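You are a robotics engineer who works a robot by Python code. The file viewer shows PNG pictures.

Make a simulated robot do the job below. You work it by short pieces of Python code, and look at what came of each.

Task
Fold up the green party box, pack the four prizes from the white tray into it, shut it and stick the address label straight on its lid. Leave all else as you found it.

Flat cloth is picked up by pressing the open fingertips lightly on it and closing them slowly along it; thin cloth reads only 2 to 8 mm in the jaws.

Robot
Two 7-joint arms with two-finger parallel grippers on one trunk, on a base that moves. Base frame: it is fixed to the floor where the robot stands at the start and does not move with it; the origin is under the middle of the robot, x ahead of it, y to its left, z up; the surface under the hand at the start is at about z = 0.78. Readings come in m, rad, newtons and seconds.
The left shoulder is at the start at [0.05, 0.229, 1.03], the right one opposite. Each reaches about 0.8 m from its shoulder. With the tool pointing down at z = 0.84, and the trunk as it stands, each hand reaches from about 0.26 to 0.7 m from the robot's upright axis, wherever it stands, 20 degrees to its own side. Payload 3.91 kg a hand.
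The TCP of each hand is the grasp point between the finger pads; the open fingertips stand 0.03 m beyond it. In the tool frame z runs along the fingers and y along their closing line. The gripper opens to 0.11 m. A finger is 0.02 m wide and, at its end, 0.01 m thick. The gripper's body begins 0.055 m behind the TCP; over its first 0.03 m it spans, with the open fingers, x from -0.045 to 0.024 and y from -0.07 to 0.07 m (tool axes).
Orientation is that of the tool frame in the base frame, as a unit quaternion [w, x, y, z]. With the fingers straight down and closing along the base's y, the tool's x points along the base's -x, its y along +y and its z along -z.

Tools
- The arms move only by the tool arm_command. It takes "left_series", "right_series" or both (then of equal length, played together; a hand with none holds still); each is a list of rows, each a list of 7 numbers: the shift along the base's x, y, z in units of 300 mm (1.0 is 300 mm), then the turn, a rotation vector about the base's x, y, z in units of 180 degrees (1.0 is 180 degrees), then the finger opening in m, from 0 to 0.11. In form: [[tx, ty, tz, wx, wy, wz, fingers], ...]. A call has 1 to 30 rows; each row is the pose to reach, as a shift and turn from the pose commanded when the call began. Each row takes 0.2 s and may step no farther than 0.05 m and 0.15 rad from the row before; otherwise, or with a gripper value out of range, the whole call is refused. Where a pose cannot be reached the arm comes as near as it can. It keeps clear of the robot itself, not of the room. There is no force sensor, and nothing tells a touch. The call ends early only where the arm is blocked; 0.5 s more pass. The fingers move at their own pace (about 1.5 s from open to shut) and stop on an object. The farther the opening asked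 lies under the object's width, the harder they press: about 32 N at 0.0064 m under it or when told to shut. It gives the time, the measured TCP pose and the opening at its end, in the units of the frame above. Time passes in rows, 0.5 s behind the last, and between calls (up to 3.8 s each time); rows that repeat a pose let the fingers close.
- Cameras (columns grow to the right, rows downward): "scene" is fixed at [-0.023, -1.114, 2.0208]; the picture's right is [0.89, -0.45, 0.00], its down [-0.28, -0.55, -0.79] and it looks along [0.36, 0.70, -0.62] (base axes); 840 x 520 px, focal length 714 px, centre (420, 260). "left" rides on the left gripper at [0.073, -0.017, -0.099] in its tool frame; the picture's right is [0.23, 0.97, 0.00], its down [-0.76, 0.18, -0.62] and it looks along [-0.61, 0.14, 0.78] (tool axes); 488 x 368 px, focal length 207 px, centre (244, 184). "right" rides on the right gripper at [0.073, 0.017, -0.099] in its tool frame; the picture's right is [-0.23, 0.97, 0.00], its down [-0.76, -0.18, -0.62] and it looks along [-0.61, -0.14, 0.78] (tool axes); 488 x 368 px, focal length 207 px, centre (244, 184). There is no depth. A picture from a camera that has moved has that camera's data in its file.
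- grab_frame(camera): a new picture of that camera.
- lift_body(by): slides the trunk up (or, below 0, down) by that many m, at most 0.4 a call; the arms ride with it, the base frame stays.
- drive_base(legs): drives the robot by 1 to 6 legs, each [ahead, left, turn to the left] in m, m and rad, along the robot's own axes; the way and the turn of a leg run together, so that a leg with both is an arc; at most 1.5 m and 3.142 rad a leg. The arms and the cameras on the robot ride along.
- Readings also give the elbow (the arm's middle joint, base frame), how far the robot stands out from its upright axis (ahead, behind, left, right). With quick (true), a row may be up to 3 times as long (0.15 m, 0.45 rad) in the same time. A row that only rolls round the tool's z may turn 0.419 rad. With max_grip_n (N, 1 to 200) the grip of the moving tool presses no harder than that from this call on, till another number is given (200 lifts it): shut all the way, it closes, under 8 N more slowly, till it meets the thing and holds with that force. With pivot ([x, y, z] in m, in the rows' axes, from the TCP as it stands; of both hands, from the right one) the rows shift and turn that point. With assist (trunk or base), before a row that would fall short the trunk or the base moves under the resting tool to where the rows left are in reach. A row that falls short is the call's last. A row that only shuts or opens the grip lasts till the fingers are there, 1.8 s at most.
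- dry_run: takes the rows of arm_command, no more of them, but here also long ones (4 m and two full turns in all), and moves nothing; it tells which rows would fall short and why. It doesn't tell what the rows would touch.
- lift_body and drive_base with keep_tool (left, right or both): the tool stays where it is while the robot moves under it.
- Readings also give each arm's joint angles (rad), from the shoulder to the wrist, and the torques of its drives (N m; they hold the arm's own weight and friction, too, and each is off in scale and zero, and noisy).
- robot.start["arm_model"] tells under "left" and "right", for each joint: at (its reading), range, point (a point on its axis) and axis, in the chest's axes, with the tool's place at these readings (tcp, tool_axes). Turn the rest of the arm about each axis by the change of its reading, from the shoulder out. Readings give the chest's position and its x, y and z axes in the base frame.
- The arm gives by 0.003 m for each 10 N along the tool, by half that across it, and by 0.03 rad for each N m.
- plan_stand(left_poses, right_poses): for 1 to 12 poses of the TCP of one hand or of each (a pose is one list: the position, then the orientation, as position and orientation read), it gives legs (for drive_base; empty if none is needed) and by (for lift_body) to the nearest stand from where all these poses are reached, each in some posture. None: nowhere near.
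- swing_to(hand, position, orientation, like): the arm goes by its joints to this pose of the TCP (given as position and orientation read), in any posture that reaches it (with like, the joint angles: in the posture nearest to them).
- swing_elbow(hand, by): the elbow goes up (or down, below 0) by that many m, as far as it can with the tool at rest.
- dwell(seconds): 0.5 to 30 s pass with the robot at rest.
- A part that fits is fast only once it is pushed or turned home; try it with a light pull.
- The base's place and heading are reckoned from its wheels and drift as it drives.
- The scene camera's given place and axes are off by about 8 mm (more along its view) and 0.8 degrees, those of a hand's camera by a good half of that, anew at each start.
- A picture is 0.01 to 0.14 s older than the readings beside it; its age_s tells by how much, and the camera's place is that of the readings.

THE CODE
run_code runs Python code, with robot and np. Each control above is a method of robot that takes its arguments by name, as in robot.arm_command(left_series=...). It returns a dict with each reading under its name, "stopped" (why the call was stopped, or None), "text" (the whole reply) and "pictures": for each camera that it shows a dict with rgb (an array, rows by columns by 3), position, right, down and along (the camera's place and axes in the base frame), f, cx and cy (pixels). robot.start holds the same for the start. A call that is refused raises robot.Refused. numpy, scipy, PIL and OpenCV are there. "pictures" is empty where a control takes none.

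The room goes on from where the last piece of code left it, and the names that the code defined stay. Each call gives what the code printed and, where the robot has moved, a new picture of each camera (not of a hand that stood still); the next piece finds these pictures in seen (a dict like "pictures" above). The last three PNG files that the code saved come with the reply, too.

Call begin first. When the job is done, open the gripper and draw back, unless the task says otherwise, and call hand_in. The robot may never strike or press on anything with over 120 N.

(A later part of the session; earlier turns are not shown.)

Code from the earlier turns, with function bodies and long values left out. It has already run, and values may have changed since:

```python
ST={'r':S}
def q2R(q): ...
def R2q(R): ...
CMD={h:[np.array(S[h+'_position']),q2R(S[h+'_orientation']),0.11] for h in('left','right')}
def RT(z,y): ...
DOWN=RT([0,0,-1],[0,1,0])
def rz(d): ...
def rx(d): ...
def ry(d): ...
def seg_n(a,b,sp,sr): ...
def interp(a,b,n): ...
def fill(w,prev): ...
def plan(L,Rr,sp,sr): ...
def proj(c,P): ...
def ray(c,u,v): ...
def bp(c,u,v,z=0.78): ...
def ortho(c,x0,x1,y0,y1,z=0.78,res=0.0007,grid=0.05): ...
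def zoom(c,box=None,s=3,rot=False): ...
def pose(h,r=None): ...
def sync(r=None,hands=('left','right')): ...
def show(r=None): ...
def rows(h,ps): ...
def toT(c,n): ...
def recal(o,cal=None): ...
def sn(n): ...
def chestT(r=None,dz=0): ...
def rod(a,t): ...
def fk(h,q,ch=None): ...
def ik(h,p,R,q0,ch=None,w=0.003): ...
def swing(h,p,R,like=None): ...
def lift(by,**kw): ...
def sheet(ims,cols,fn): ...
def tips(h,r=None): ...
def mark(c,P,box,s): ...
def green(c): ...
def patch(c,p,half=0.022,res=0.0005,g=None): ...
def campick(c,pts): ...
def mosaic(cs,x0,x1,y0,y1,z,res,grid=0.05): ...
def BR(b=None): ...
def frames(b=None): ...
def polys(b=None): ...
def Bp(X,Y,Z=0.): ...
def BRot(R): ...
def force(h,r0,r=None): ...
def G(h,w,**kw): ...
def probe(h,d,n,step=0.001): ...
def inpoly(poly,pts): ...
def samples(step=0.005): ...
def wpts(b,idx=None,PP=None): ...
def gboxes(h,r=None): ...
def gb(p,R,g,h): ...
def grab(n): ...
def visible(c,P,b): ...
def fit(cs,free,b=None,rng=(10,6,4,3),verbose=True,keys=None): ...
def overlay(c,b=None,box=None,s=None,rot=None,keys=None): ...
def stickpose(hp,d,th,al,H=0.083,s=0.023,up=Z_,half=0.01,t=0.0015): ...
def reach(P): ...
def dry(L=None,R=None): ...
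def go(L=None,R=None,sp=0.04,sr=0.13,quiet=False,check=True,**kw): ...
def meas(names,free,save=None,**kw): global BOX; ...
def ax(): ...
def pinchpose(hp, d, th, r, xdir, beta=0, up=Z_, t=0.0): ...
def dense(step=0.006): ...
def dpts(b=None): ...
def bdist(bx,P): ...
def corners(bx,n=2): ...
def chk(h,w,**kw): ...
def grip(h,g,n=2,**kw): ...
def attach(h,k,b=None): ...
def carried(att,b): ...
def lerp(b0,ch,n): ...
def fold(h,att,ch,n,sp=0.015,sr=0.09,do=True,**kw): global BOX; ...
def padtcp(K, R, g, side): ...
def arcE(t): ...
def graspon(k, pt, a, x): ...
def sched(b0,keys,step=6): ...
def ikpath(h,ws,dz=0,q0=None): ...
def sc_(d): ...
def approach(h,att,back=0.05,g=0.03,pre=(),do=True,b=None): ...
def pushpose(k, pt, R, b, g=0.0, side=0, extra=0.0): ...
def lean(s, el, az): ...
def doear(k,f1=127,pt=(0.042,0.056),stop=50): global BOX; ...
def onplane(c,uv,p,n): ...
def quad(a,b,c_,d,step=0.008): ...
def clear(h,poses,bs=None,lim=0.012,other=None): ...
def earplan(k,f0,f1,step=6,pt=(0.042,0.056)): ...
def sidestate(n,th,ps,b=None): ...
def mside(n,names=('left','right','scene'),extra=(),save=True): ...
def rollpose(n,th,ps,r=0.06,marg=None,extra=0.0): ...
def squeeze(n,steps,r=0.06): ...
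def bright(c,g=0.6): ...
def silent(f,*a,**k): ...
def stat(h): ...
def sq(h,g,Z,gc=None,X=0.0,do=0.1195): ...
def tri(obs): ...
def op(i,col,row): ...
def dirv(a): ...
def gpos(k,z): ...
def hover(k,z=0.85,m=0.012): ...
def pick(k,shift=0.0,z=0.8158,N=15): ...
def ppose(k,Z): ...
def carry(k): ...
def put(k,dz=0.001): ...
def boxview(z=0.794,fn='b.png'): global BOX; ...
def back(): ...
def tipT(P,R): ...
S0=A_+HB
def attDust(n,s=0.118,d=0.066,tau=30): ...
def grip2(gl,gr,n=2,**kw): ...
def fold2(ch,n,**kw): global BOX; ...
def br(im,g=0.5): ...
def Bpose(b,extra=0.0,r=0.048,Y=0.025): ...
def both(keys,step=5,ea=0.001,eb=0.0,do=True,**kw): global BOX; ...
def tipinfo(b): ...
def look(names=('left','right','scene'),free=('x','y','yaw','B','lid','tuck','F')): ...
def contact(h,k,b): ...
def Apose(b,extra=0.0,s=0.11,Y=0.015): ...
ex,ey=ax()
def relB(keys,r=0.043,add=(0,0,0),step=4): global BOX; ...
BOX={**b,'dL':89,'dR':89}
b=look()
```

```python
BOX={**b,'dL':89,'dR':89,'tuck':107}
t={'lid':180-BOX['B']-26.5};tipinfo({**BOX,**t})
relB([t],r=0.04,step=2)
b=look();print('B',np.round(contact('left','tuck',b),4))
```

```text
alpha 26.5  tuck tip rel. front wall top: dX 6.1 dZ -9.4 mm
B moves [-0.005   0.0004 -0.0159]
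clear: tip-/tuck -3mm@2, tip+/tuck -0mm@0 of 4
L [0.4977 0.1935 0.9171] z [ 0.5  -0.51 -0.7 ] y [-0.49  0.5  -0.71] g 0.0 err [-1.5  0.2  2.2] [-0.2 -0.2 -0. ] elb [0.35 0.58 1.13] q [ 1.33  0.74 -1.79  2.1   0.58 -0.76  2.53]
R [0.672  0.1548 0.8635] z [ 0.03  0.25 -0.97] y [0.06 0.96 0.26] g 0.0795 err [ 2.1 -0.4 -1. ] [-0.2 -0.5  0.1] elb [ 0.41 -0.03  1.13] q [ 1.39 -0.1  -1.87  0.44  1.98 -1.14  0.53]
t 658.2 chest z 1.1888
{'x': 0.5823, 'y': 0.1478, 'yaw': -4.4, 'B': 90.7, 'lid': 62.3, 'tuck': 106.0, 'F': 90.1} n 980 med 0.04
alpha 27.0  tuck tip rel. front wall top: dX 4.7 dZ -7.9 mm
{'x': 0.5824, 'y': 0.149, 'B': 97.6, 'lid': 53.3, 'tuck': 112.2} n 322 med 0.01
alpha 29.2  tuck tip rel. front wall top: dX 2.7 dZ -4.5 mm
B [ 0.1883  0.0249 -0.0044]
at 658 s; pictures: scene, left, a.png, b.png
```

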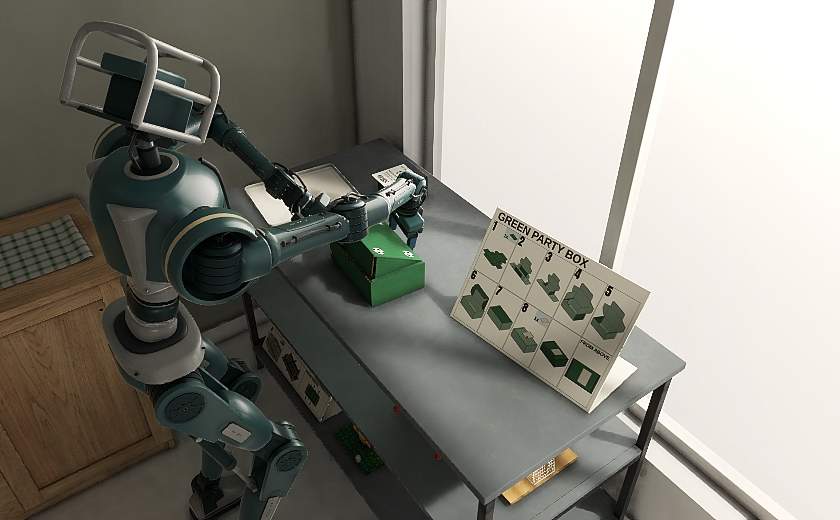

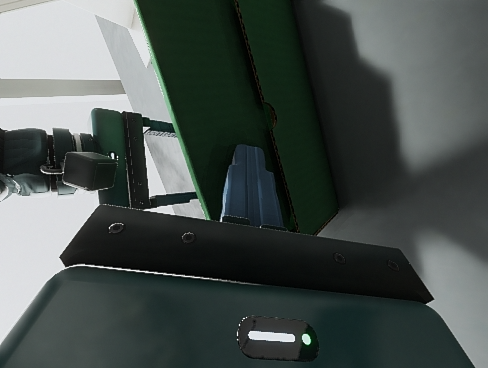

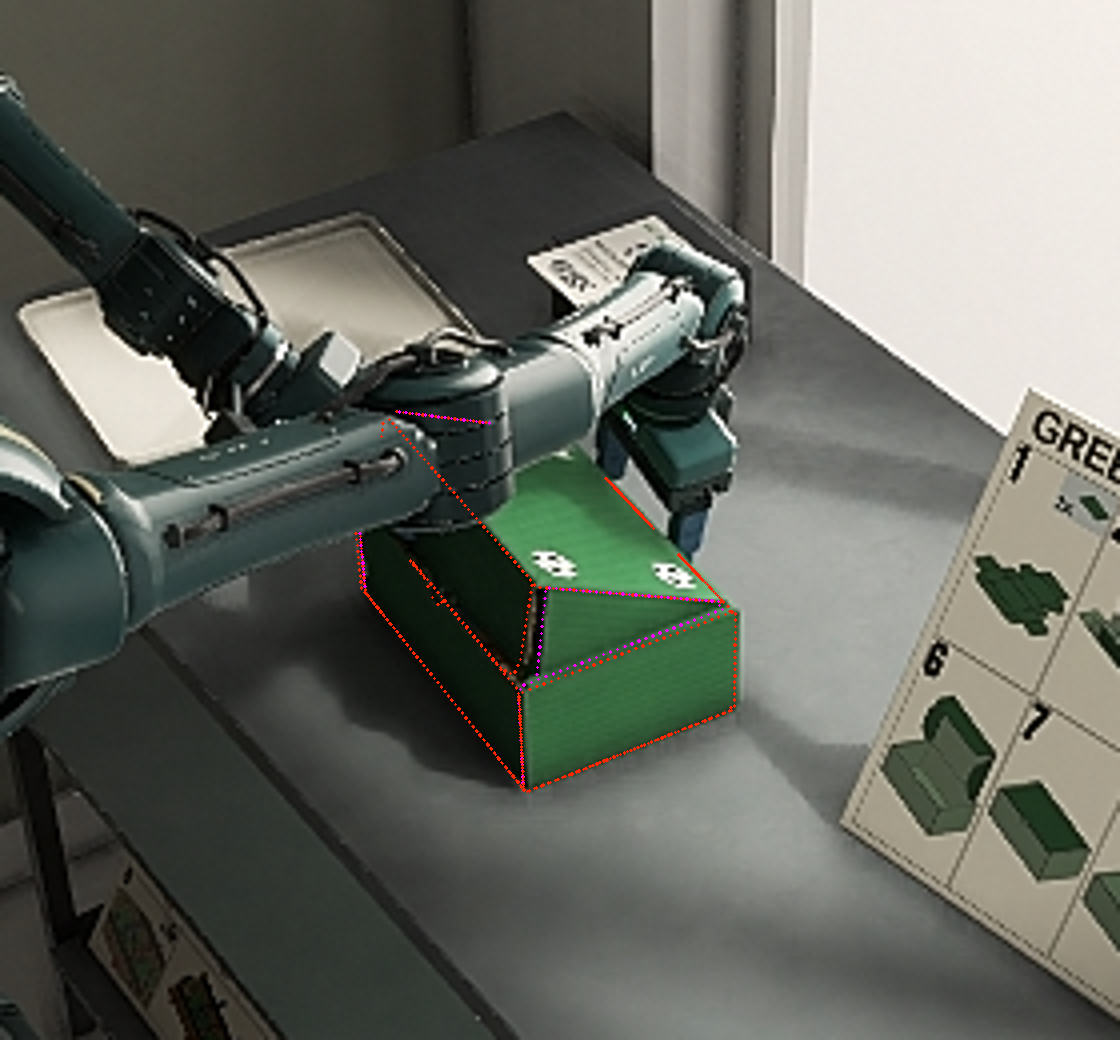

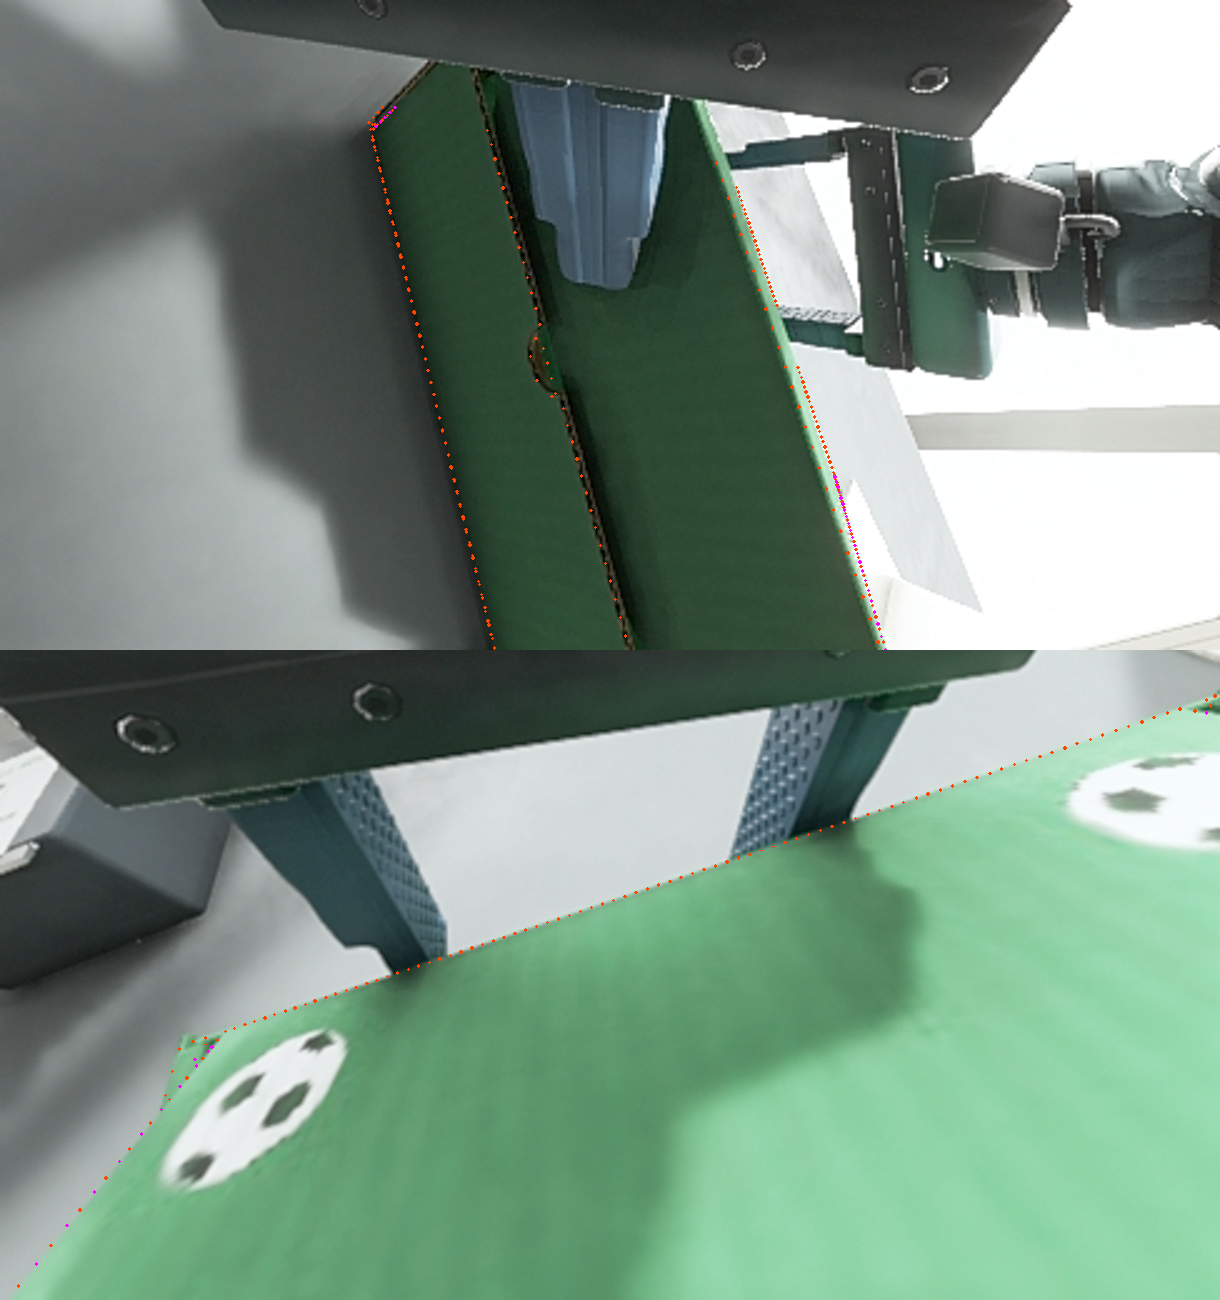

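```python
BOX={**b,'dL':89,'dR':89,'tuck':107}
t={'lid':180-BOX['B']-22,'tuck':104};tipinfo({**BOX,**t})
relB([t],r=0.04,step=2)
p=CMD['left'][0].copy()
G('left',[(p-ex*0.012,)],sp=0.004,quiet=True)
G('left',[(p-ex*0.03+[0,0,0.06],)],sp=0.015)
b=look()
```

```text
alpha 22.0  tuck tip rel. front wall top: dX 3.3 dZ -20.4 mm
B moves [-0.0044  0.0003 -0.0124]
clear: tip-/tuck -1mm@0, tip+/tuck 1mm@0, tip+/F 9mm@2 of 3
L [0.4942 0.1959 0.9037] z [ 0.49 -0.51 -0.71] y [-0.49  0.51 -0.71] g 0.0 err [-0.6  2.3  1.2] [ 0.   0.  -0.1] elb [0.34 0.58 1.11] q [ 1.28  0.74 -1.79  2.09  0.53 -0.76  2.54]
R [0.672  0.1548 0.8635] z [ 0.03  0.25 -0.97] y [0.06 0.96 0.26] g 0.0795 err [ 2.1 -0.4 -1. ] [-0.2 -0.5  0.1] elb [ 0.41 -0.03  1.13] q [ 1.39 -0.1  -1.87  0.44  1.98 -1.14  0.53]
t 659.2 chest z 1.1888
L [0.4644 0.1962 0.9624] z [ 0.49 -0.51 -0.71] y [-0.5   0.5  -0.71] g 0.0 err [-0.4  0.5 -0.1] [-0.   0.1  0.2] elb [0.33 0.59 1.15] q [ 1.41  0.79 -1.76  2.28  0.64 -0.89  2.58]
R [0.67   0.1567 0.8643] z [ 0.02  0.26 -0.97] y [0.06 0.96 0.26] g 0.0795 err [ 0.1  1.5 -0.2] [ 0.  -0.2  0.1] elb [ 0.41 -0.03  1.13] q [ 1.4  -0.1  -1.87  0.45  1.98 -1.14  0.54]
t 661.5 chest z 1.1862
{'x': 0.5809, 'y': 0.1477, 'yaw': -4.1, 'B': 90.5, 'lid': 68.2, 'tuck': 104.2, 'F': 90.0} n 1070 med 0.01
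alpha 21.3  tuck tip rel. front wall top: dX 4.4 dZ -22.4 mm
{'x': 0.5796, 'y': 0.1466, 'B': 90.0, 'lid': 68.6, 'tuck': 103.9} n 409 med 0.06
alpha 21.3  tuck tip rel. front wall top: dX 4.7 dZ -22.1 mm
at 662 s; pictures: scene, left, a.png, b.png
```

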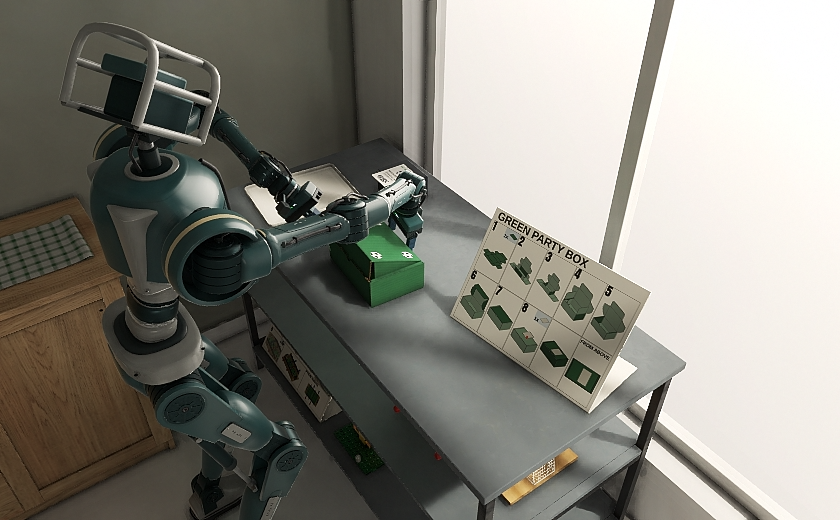

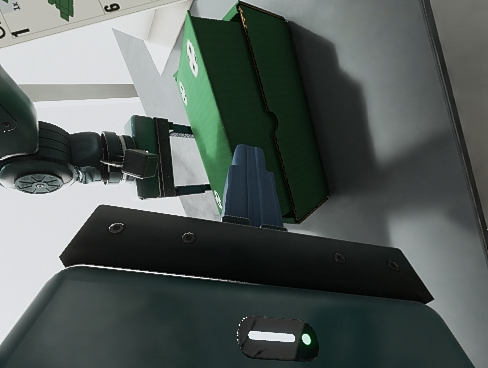

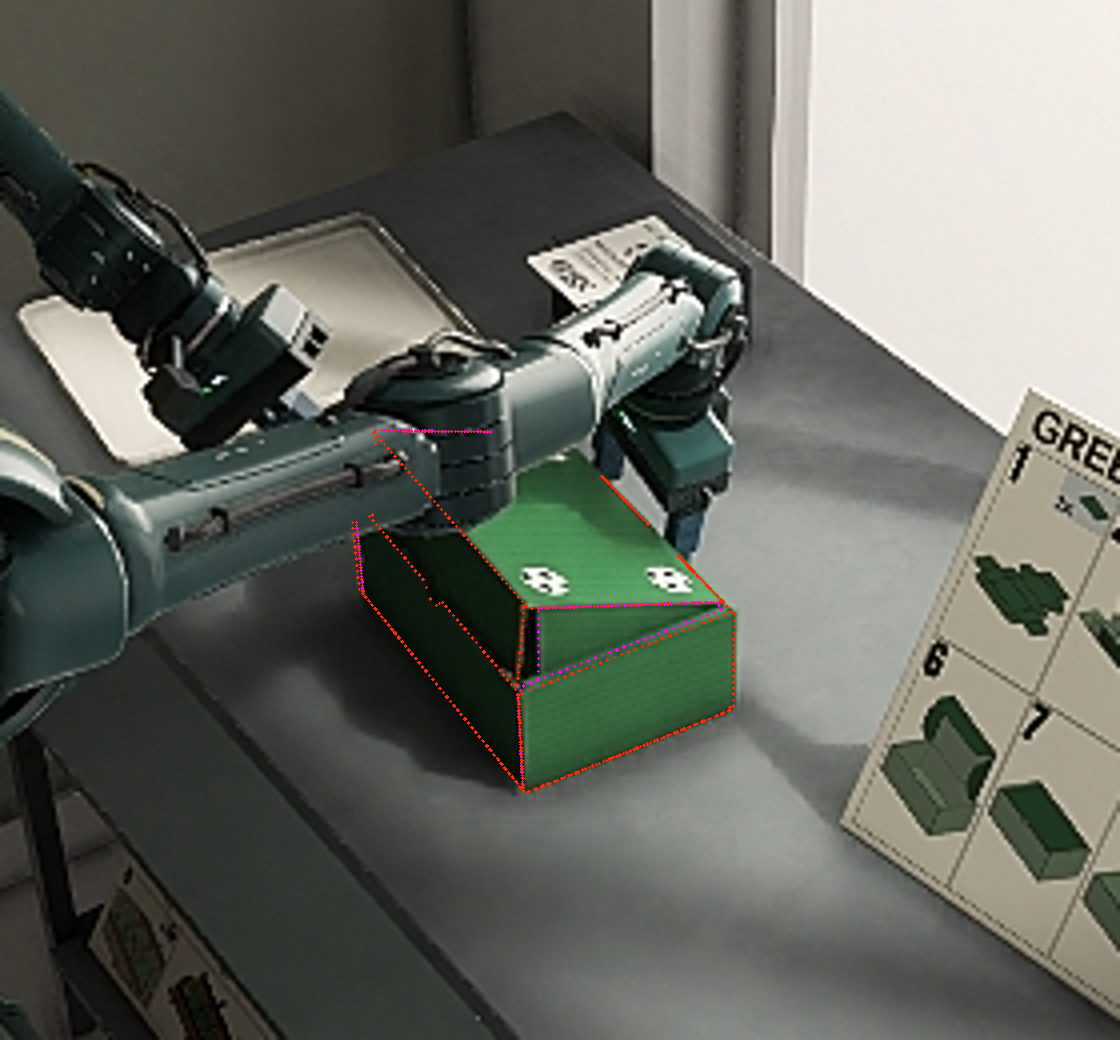

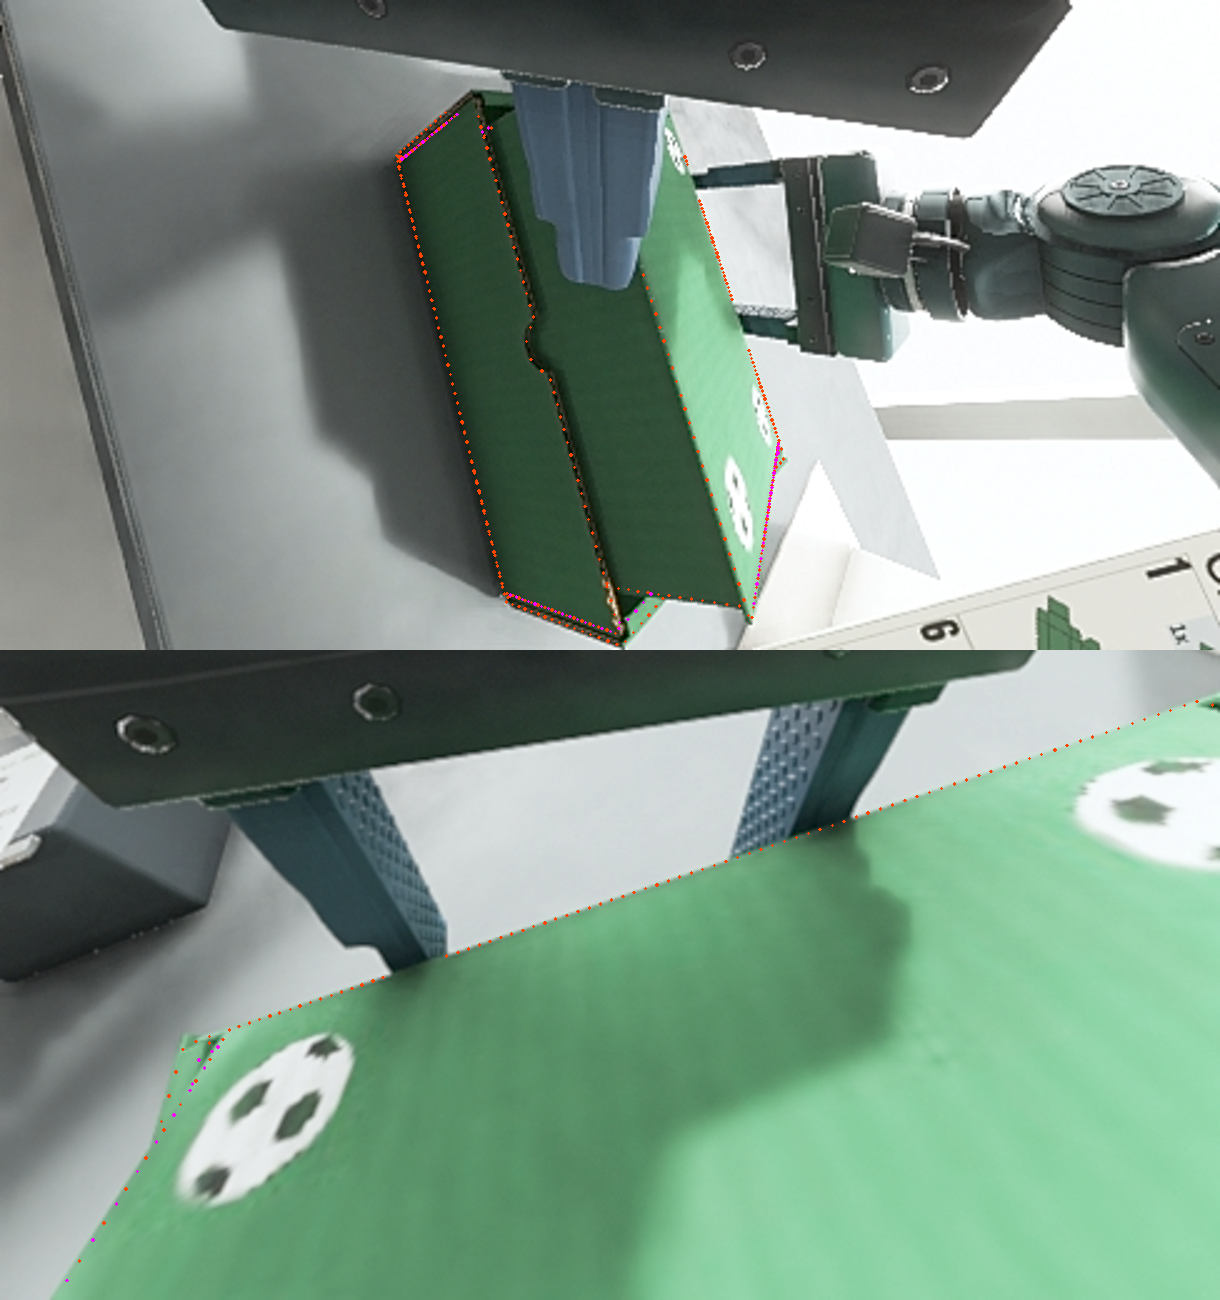

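```python
BOX={**b,'dL':89,'dR':89}
p=CMD['right'][0].copy()
w=[(p+ex*0.004,),(p+ex*0.004+[-0.005,-0.015,0.09],),(Bp(-0.03,-0.22,0.17),BRot(rx(25)*DOWN),0.11)]
assert not chk('right',w);G('right',w[:1],sp=0.01,quiet=True);G('right',w[1:],sp=0.025,quiet=True)
RP=BRot(rx(-8)*DOWN)
def Ppose(b,extra=0.0,s=0.128,Y=0.0): return (pushpose('lid',(S0+s,Y),RP,b,0.0,0,extra),RP,0.0)
p0=Ppose(BOX)[0]
w=[(p0+[-0.02,0.01,0.04],RP,0.0),(p0+[0,0,0.006],)]
assert not chk('left',w);G('left',w,sp=0.02,quiet=True)
r0=ST['r']
bs=sched(BOX,[dict(lid=180-BOX['B']-3,tuck=92)],3)
G('left',[Ppose(BOX)]+[Ppose(x) for x in bs],sp=0.006);BOX=bs[-1];print(np.round(force('left',r0),1))
b=look()
```

```text
clear: tip-/lid 4mm@5, tip-/B 5mm@5, tip+/B 5mm@2, tip+/lid 5mm@2, fin-/B 6mm@1, fin-/lid 6mm@1, fin+/lid 11mm@0, fin+/B 11mm@0 of 36
ok
clear: tip+/lid 6mm@15, tip-/lid 8mm@15, tip+/tuck 12mm@14 of 16
ok
L [0.529  0.1559 0.9043] z [-0.01 -0.14 -0.99] y [ 0.07  0.99 -0.14] g 0.0 err [-0.7  0.4 -1. ] [ 0.2  0.  -0.1] elb [0.41 0.44 1.18] q [ 1.57  0.26 -1.88  1.48  1.66 -1.14  1.11]
R [ 0.535  -0.0685  0.952 ] z [ 0.04  0.42 -0.91] y [0.06 0.9  0.42] g 0.1101 err [-0.2  1.1  0.5] [ 0.  -0.3 -0. ] elb [ 0.29 -0.33  1.18] q [ 1.55  0.99 -1.75  1.7   1.88 -1.08  0.67]
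t 672.1 chest z 1.1886
[-0.2  0.9  3.2]
{'x': 0.5811, 'y': 0.1473, 'yaw': -4.1, 'B': 91.5, 'lid': 85.2, 'tuck': 97.3, 'F': 89.4} n 1292 med 0.15
alpha 3.3  tuck tip rel. front wall top: dX 9.0 dZ -68.3 mm
{'x': 0.5808, 'y': 0.1482, 'B': 93.6, 'lid': 80.1, 'tuck': 105.3} n 429 med 0.07
alpha 6.3  tuck tip rel. front wall top: dX 13.2 dZ -60.0 mm
at 672 s; pictures: scene, right, left, a.png, b.png
```

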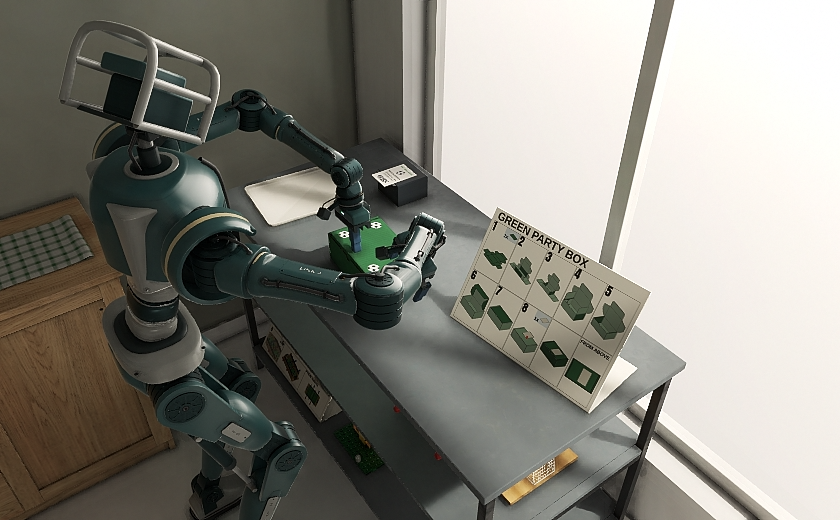

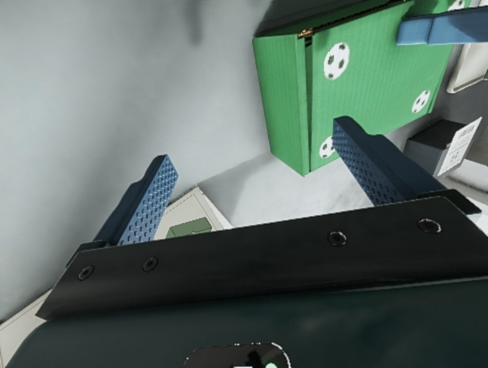

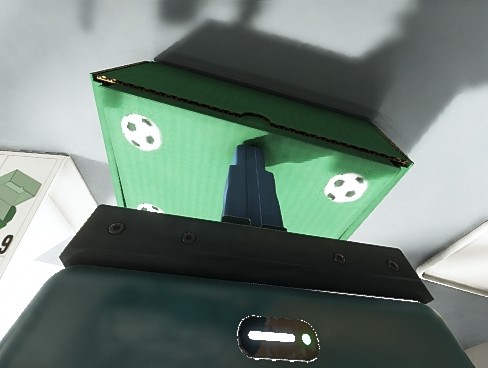

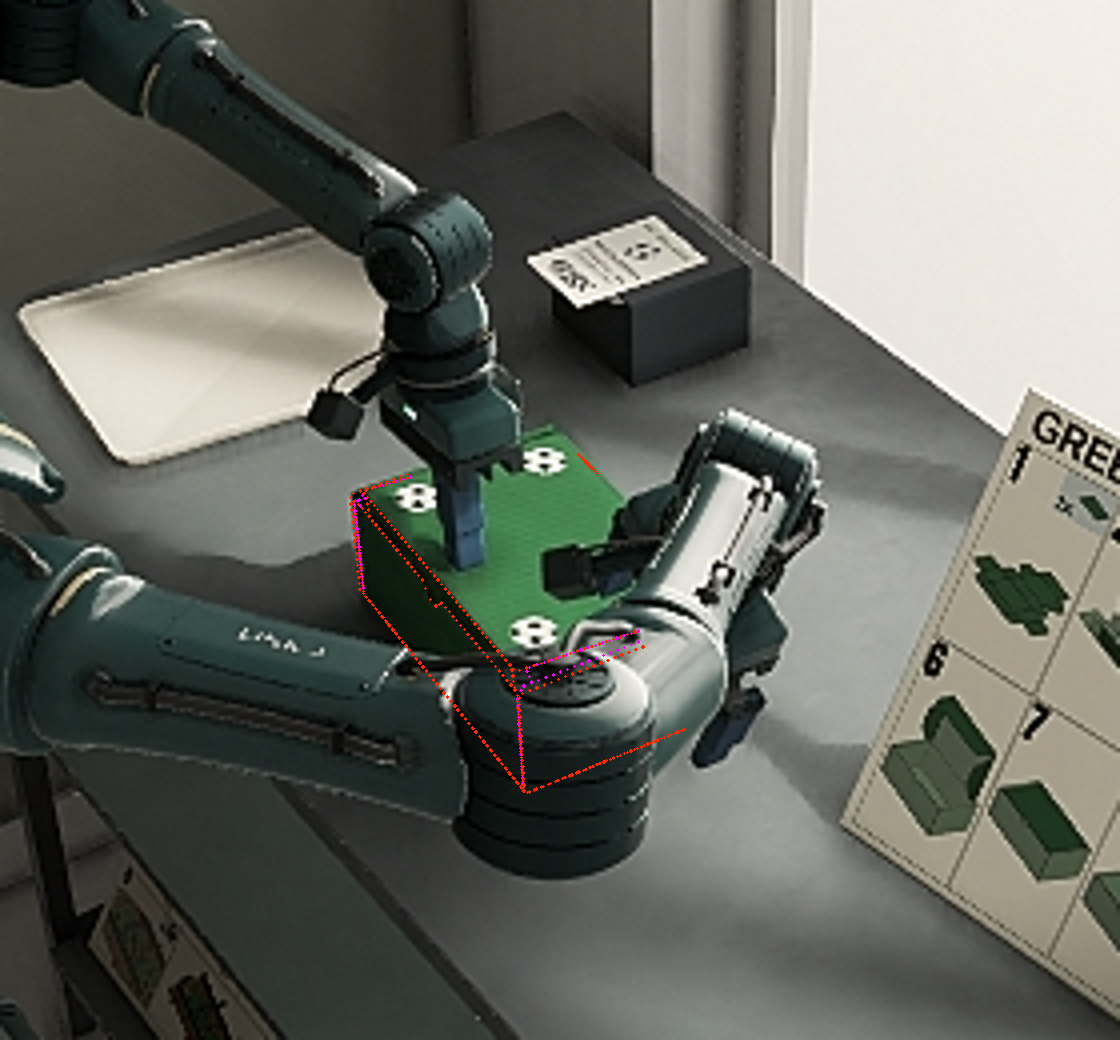

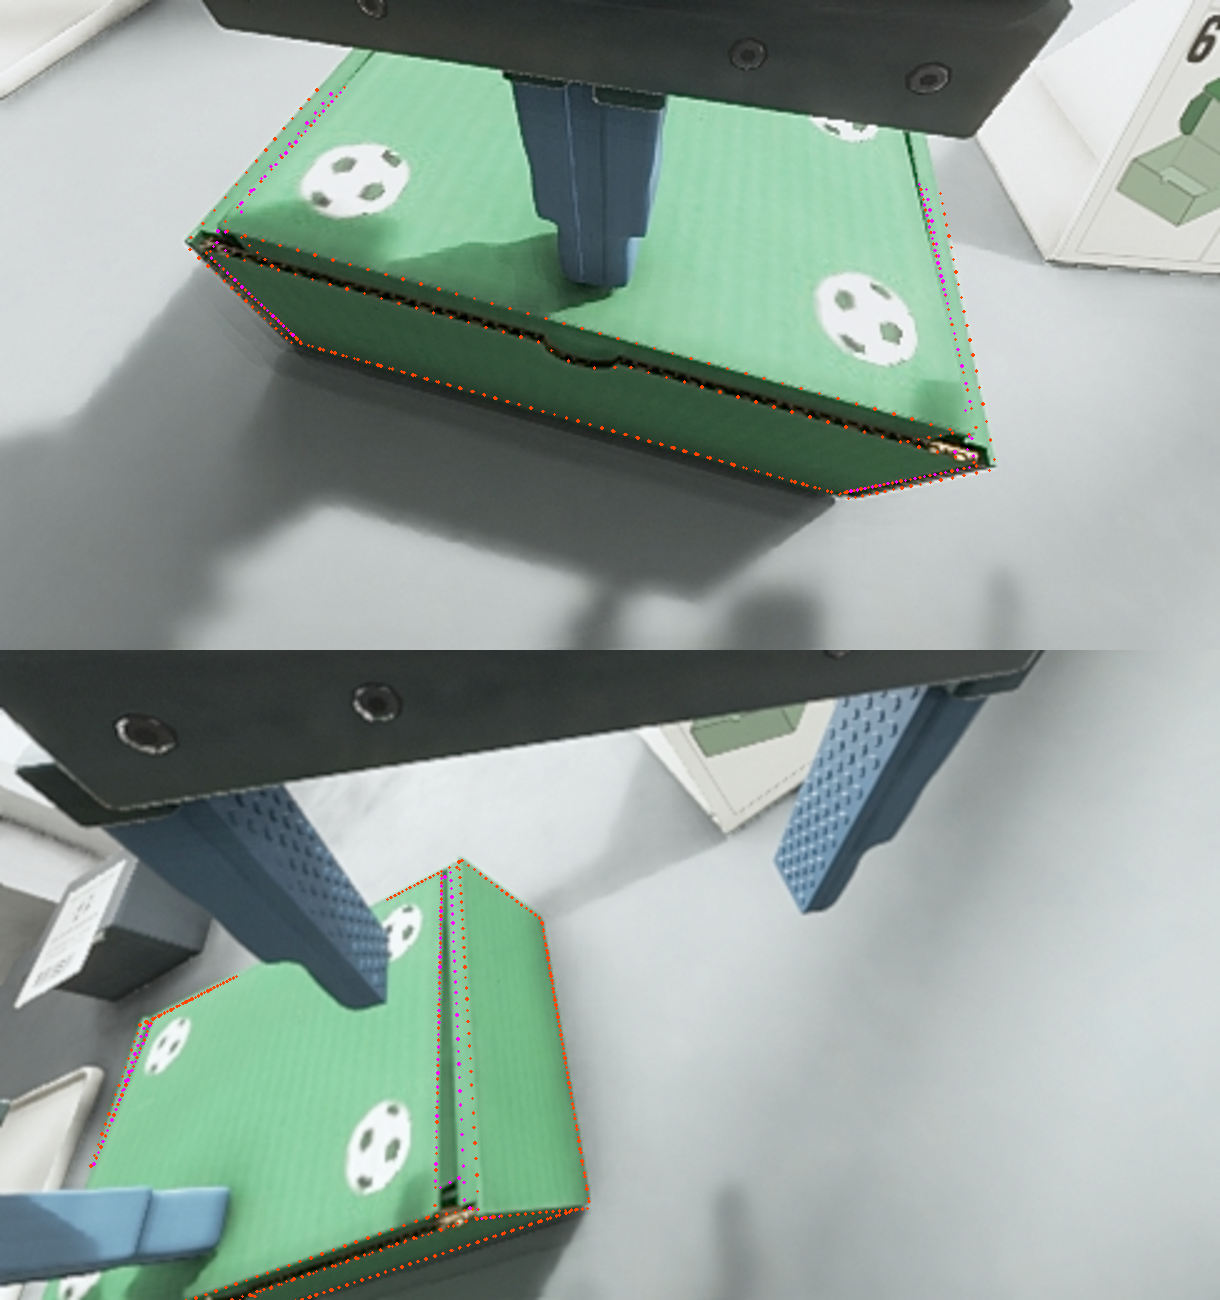

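```python
for i in range(7):
    G('left',[(CMD['left'][0]+[0,0,-0.0015],)],quiet=True);p,_=pose('left')
    e=(p-CMD['left'][0])[2];F=force('left',r0)
    print(np.round(CMD['left'][0][2],4),np.round(p[2],4),'err %.1f'%(e*1000),np.round(F,1))
    if e>0.0035: break
BOX={**b,'lid':180-b['B'],'tuck':90}
b=look()
```

```text
0.9038 0.9028 err -1.0 [-0.   1.3  3.8]
0.9023 0.9026 err 0.3 [0.1 1.4 4.4]
0.9008 0.902 err 1.2 [-0.   1.7  4.3]
0.8993 0.898 err -1.3 [0.4 1.2 3.4]
0.8978 0.8988 err 1.0 [0.1 1.5 3.8]
0.8963 0.897 err 0.7 [0.2 1.4 3.7]
0.8948 0.8954 err 0.6 [0.  1.6 3.9]
{'x': 0.5811, 'y': 0.1477, 'yaw': -4.2, 'B': 91.4, 'lid': 89.6, 'tuck': 93.2, 'F': 88.8} n 1325 med 0.43
alpha -1.1  tuck tip rel. front wall top: dX 10.1 dZ -79.6 mm
{'x': 0.5808, 'y': 0.1484, 'B': 91.5, 'lid': 89.0, 'tuck': 94.6} n 468 med 0.06
alpha -0.6  tuck tip rel. front wall top: dX 11.1 dZ -78.2 mm
at 676 s; pictures: scene, left, a.png, b.png
```

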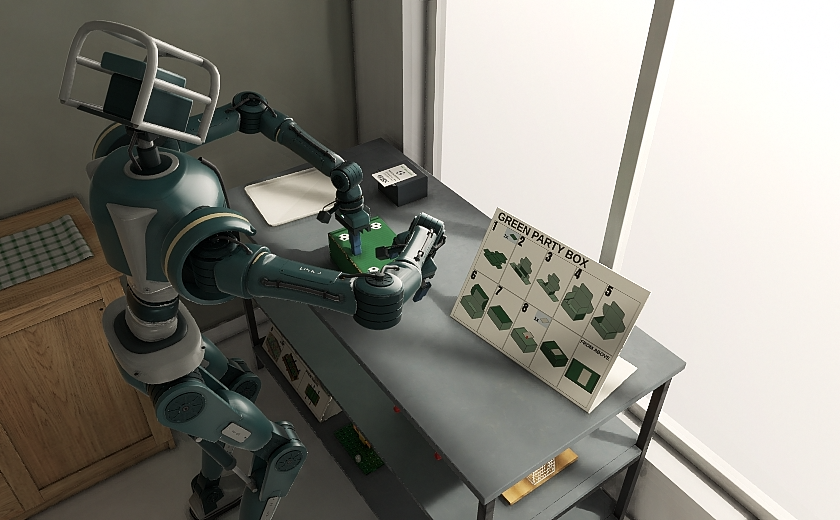

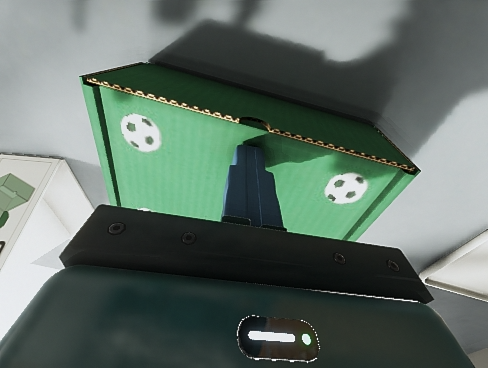

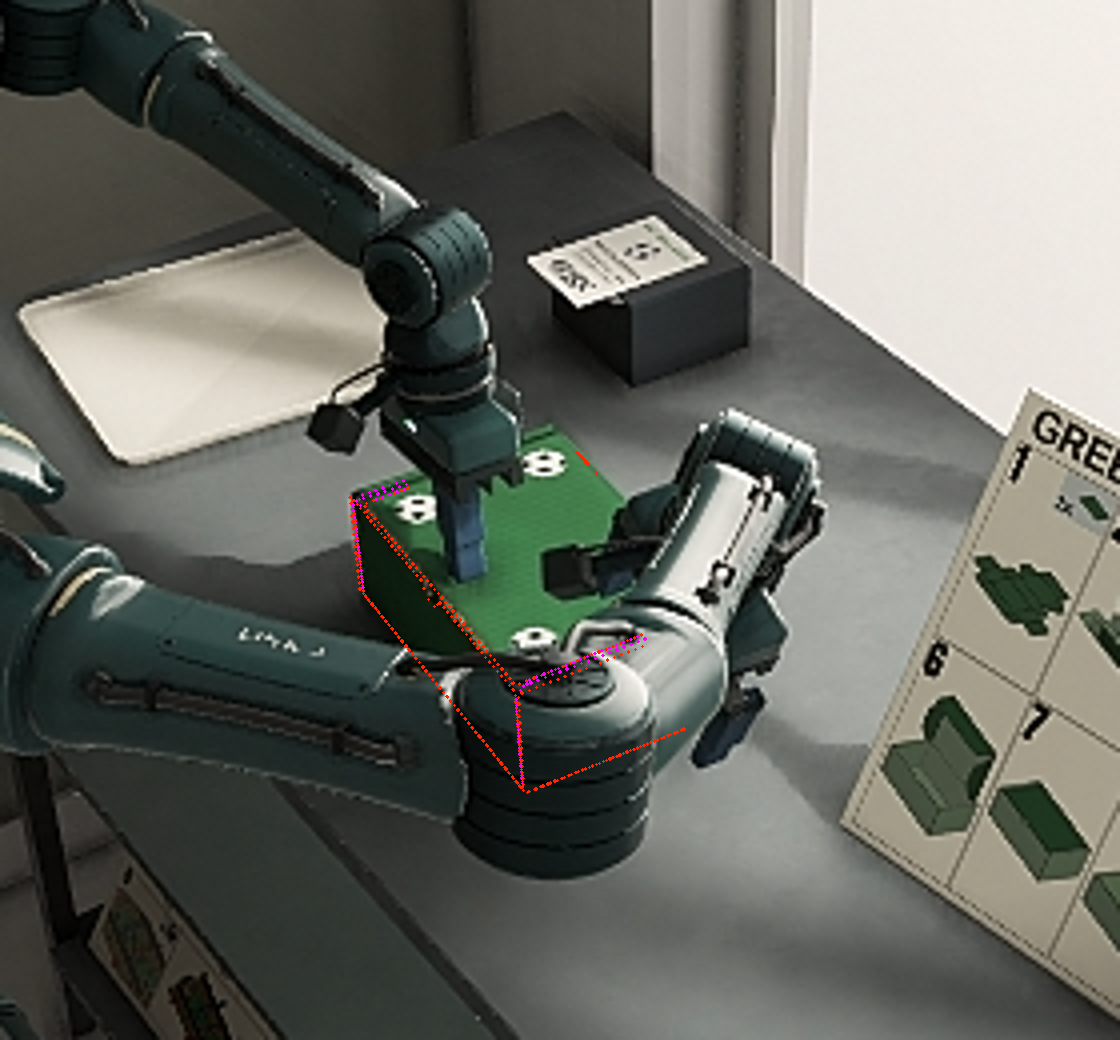

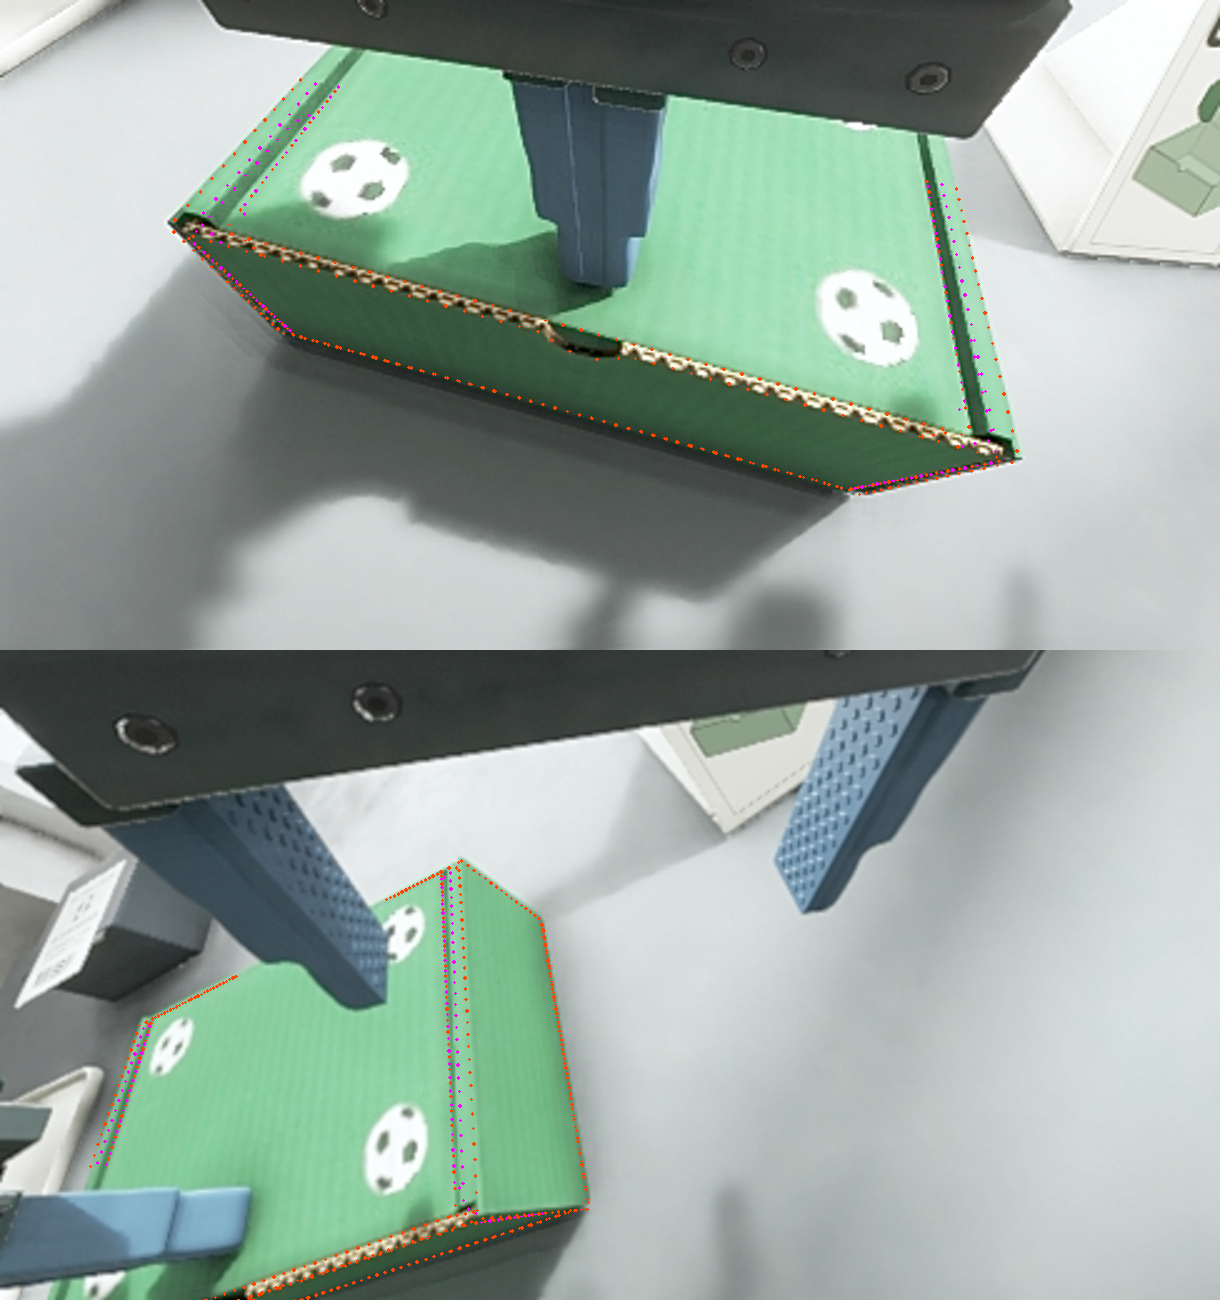

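```python
BOX={**b,'tuck':90}
G('left',[(CMD['left'][0]+[0,0,0.012],)],sp=0.005,quiet=True)
G('left',[(Bp(-0.01,0.02,0.20),BRot(DOWN),0.11)],sp=0.025,quiet=True)
b=look(free=('x','y','yaw','B','lid','F'))
ST['r']=robot.dwell(seconds=10)
b=look(free=('x','y','yaw','B','lid','F'));BOX={**b,'tuck':90}
```

```text
{'x': 0.5824, 'y': 0.1464, 'yaw': -4.4, 'B': 92.2, 'lid': 89.2, 'F': 88.6} n 1549 med 0.43
alpha -1.4  tuck tip rel. front wall top: dX 5.3 dZ -80.6 mm
{'x': 0.5827, 'y': 0.1464, 'B': 92.5, 'lid': 87.5, 'tuck': 92.2} n 592 med 0.11
alpha 0.0  tuck tip rel. front wall top: dX 5.9 dZ -76.9 mm
{'x': 0.5825, 'y': 0.1466, 'yaw': -4.4, 'B': 92.3, 'lid': 89.1, 'F': 88.5} n 1562 med 0.45
alpha -1.4  tuck tip rel. front wall top: dX 5.3 dZ -80.5 mm
{'x': 0.5827, 'y': 0.1467, 'B': 92.6, 'lid': 87.3, 'tuck': 92.3} n 627 med 0.41
alpha 0.1  tuck tip rel. front wall top: dX 5.9 dZ -76.7 mm
at 688 s; pictures: scene, left, a.png, b.png
```

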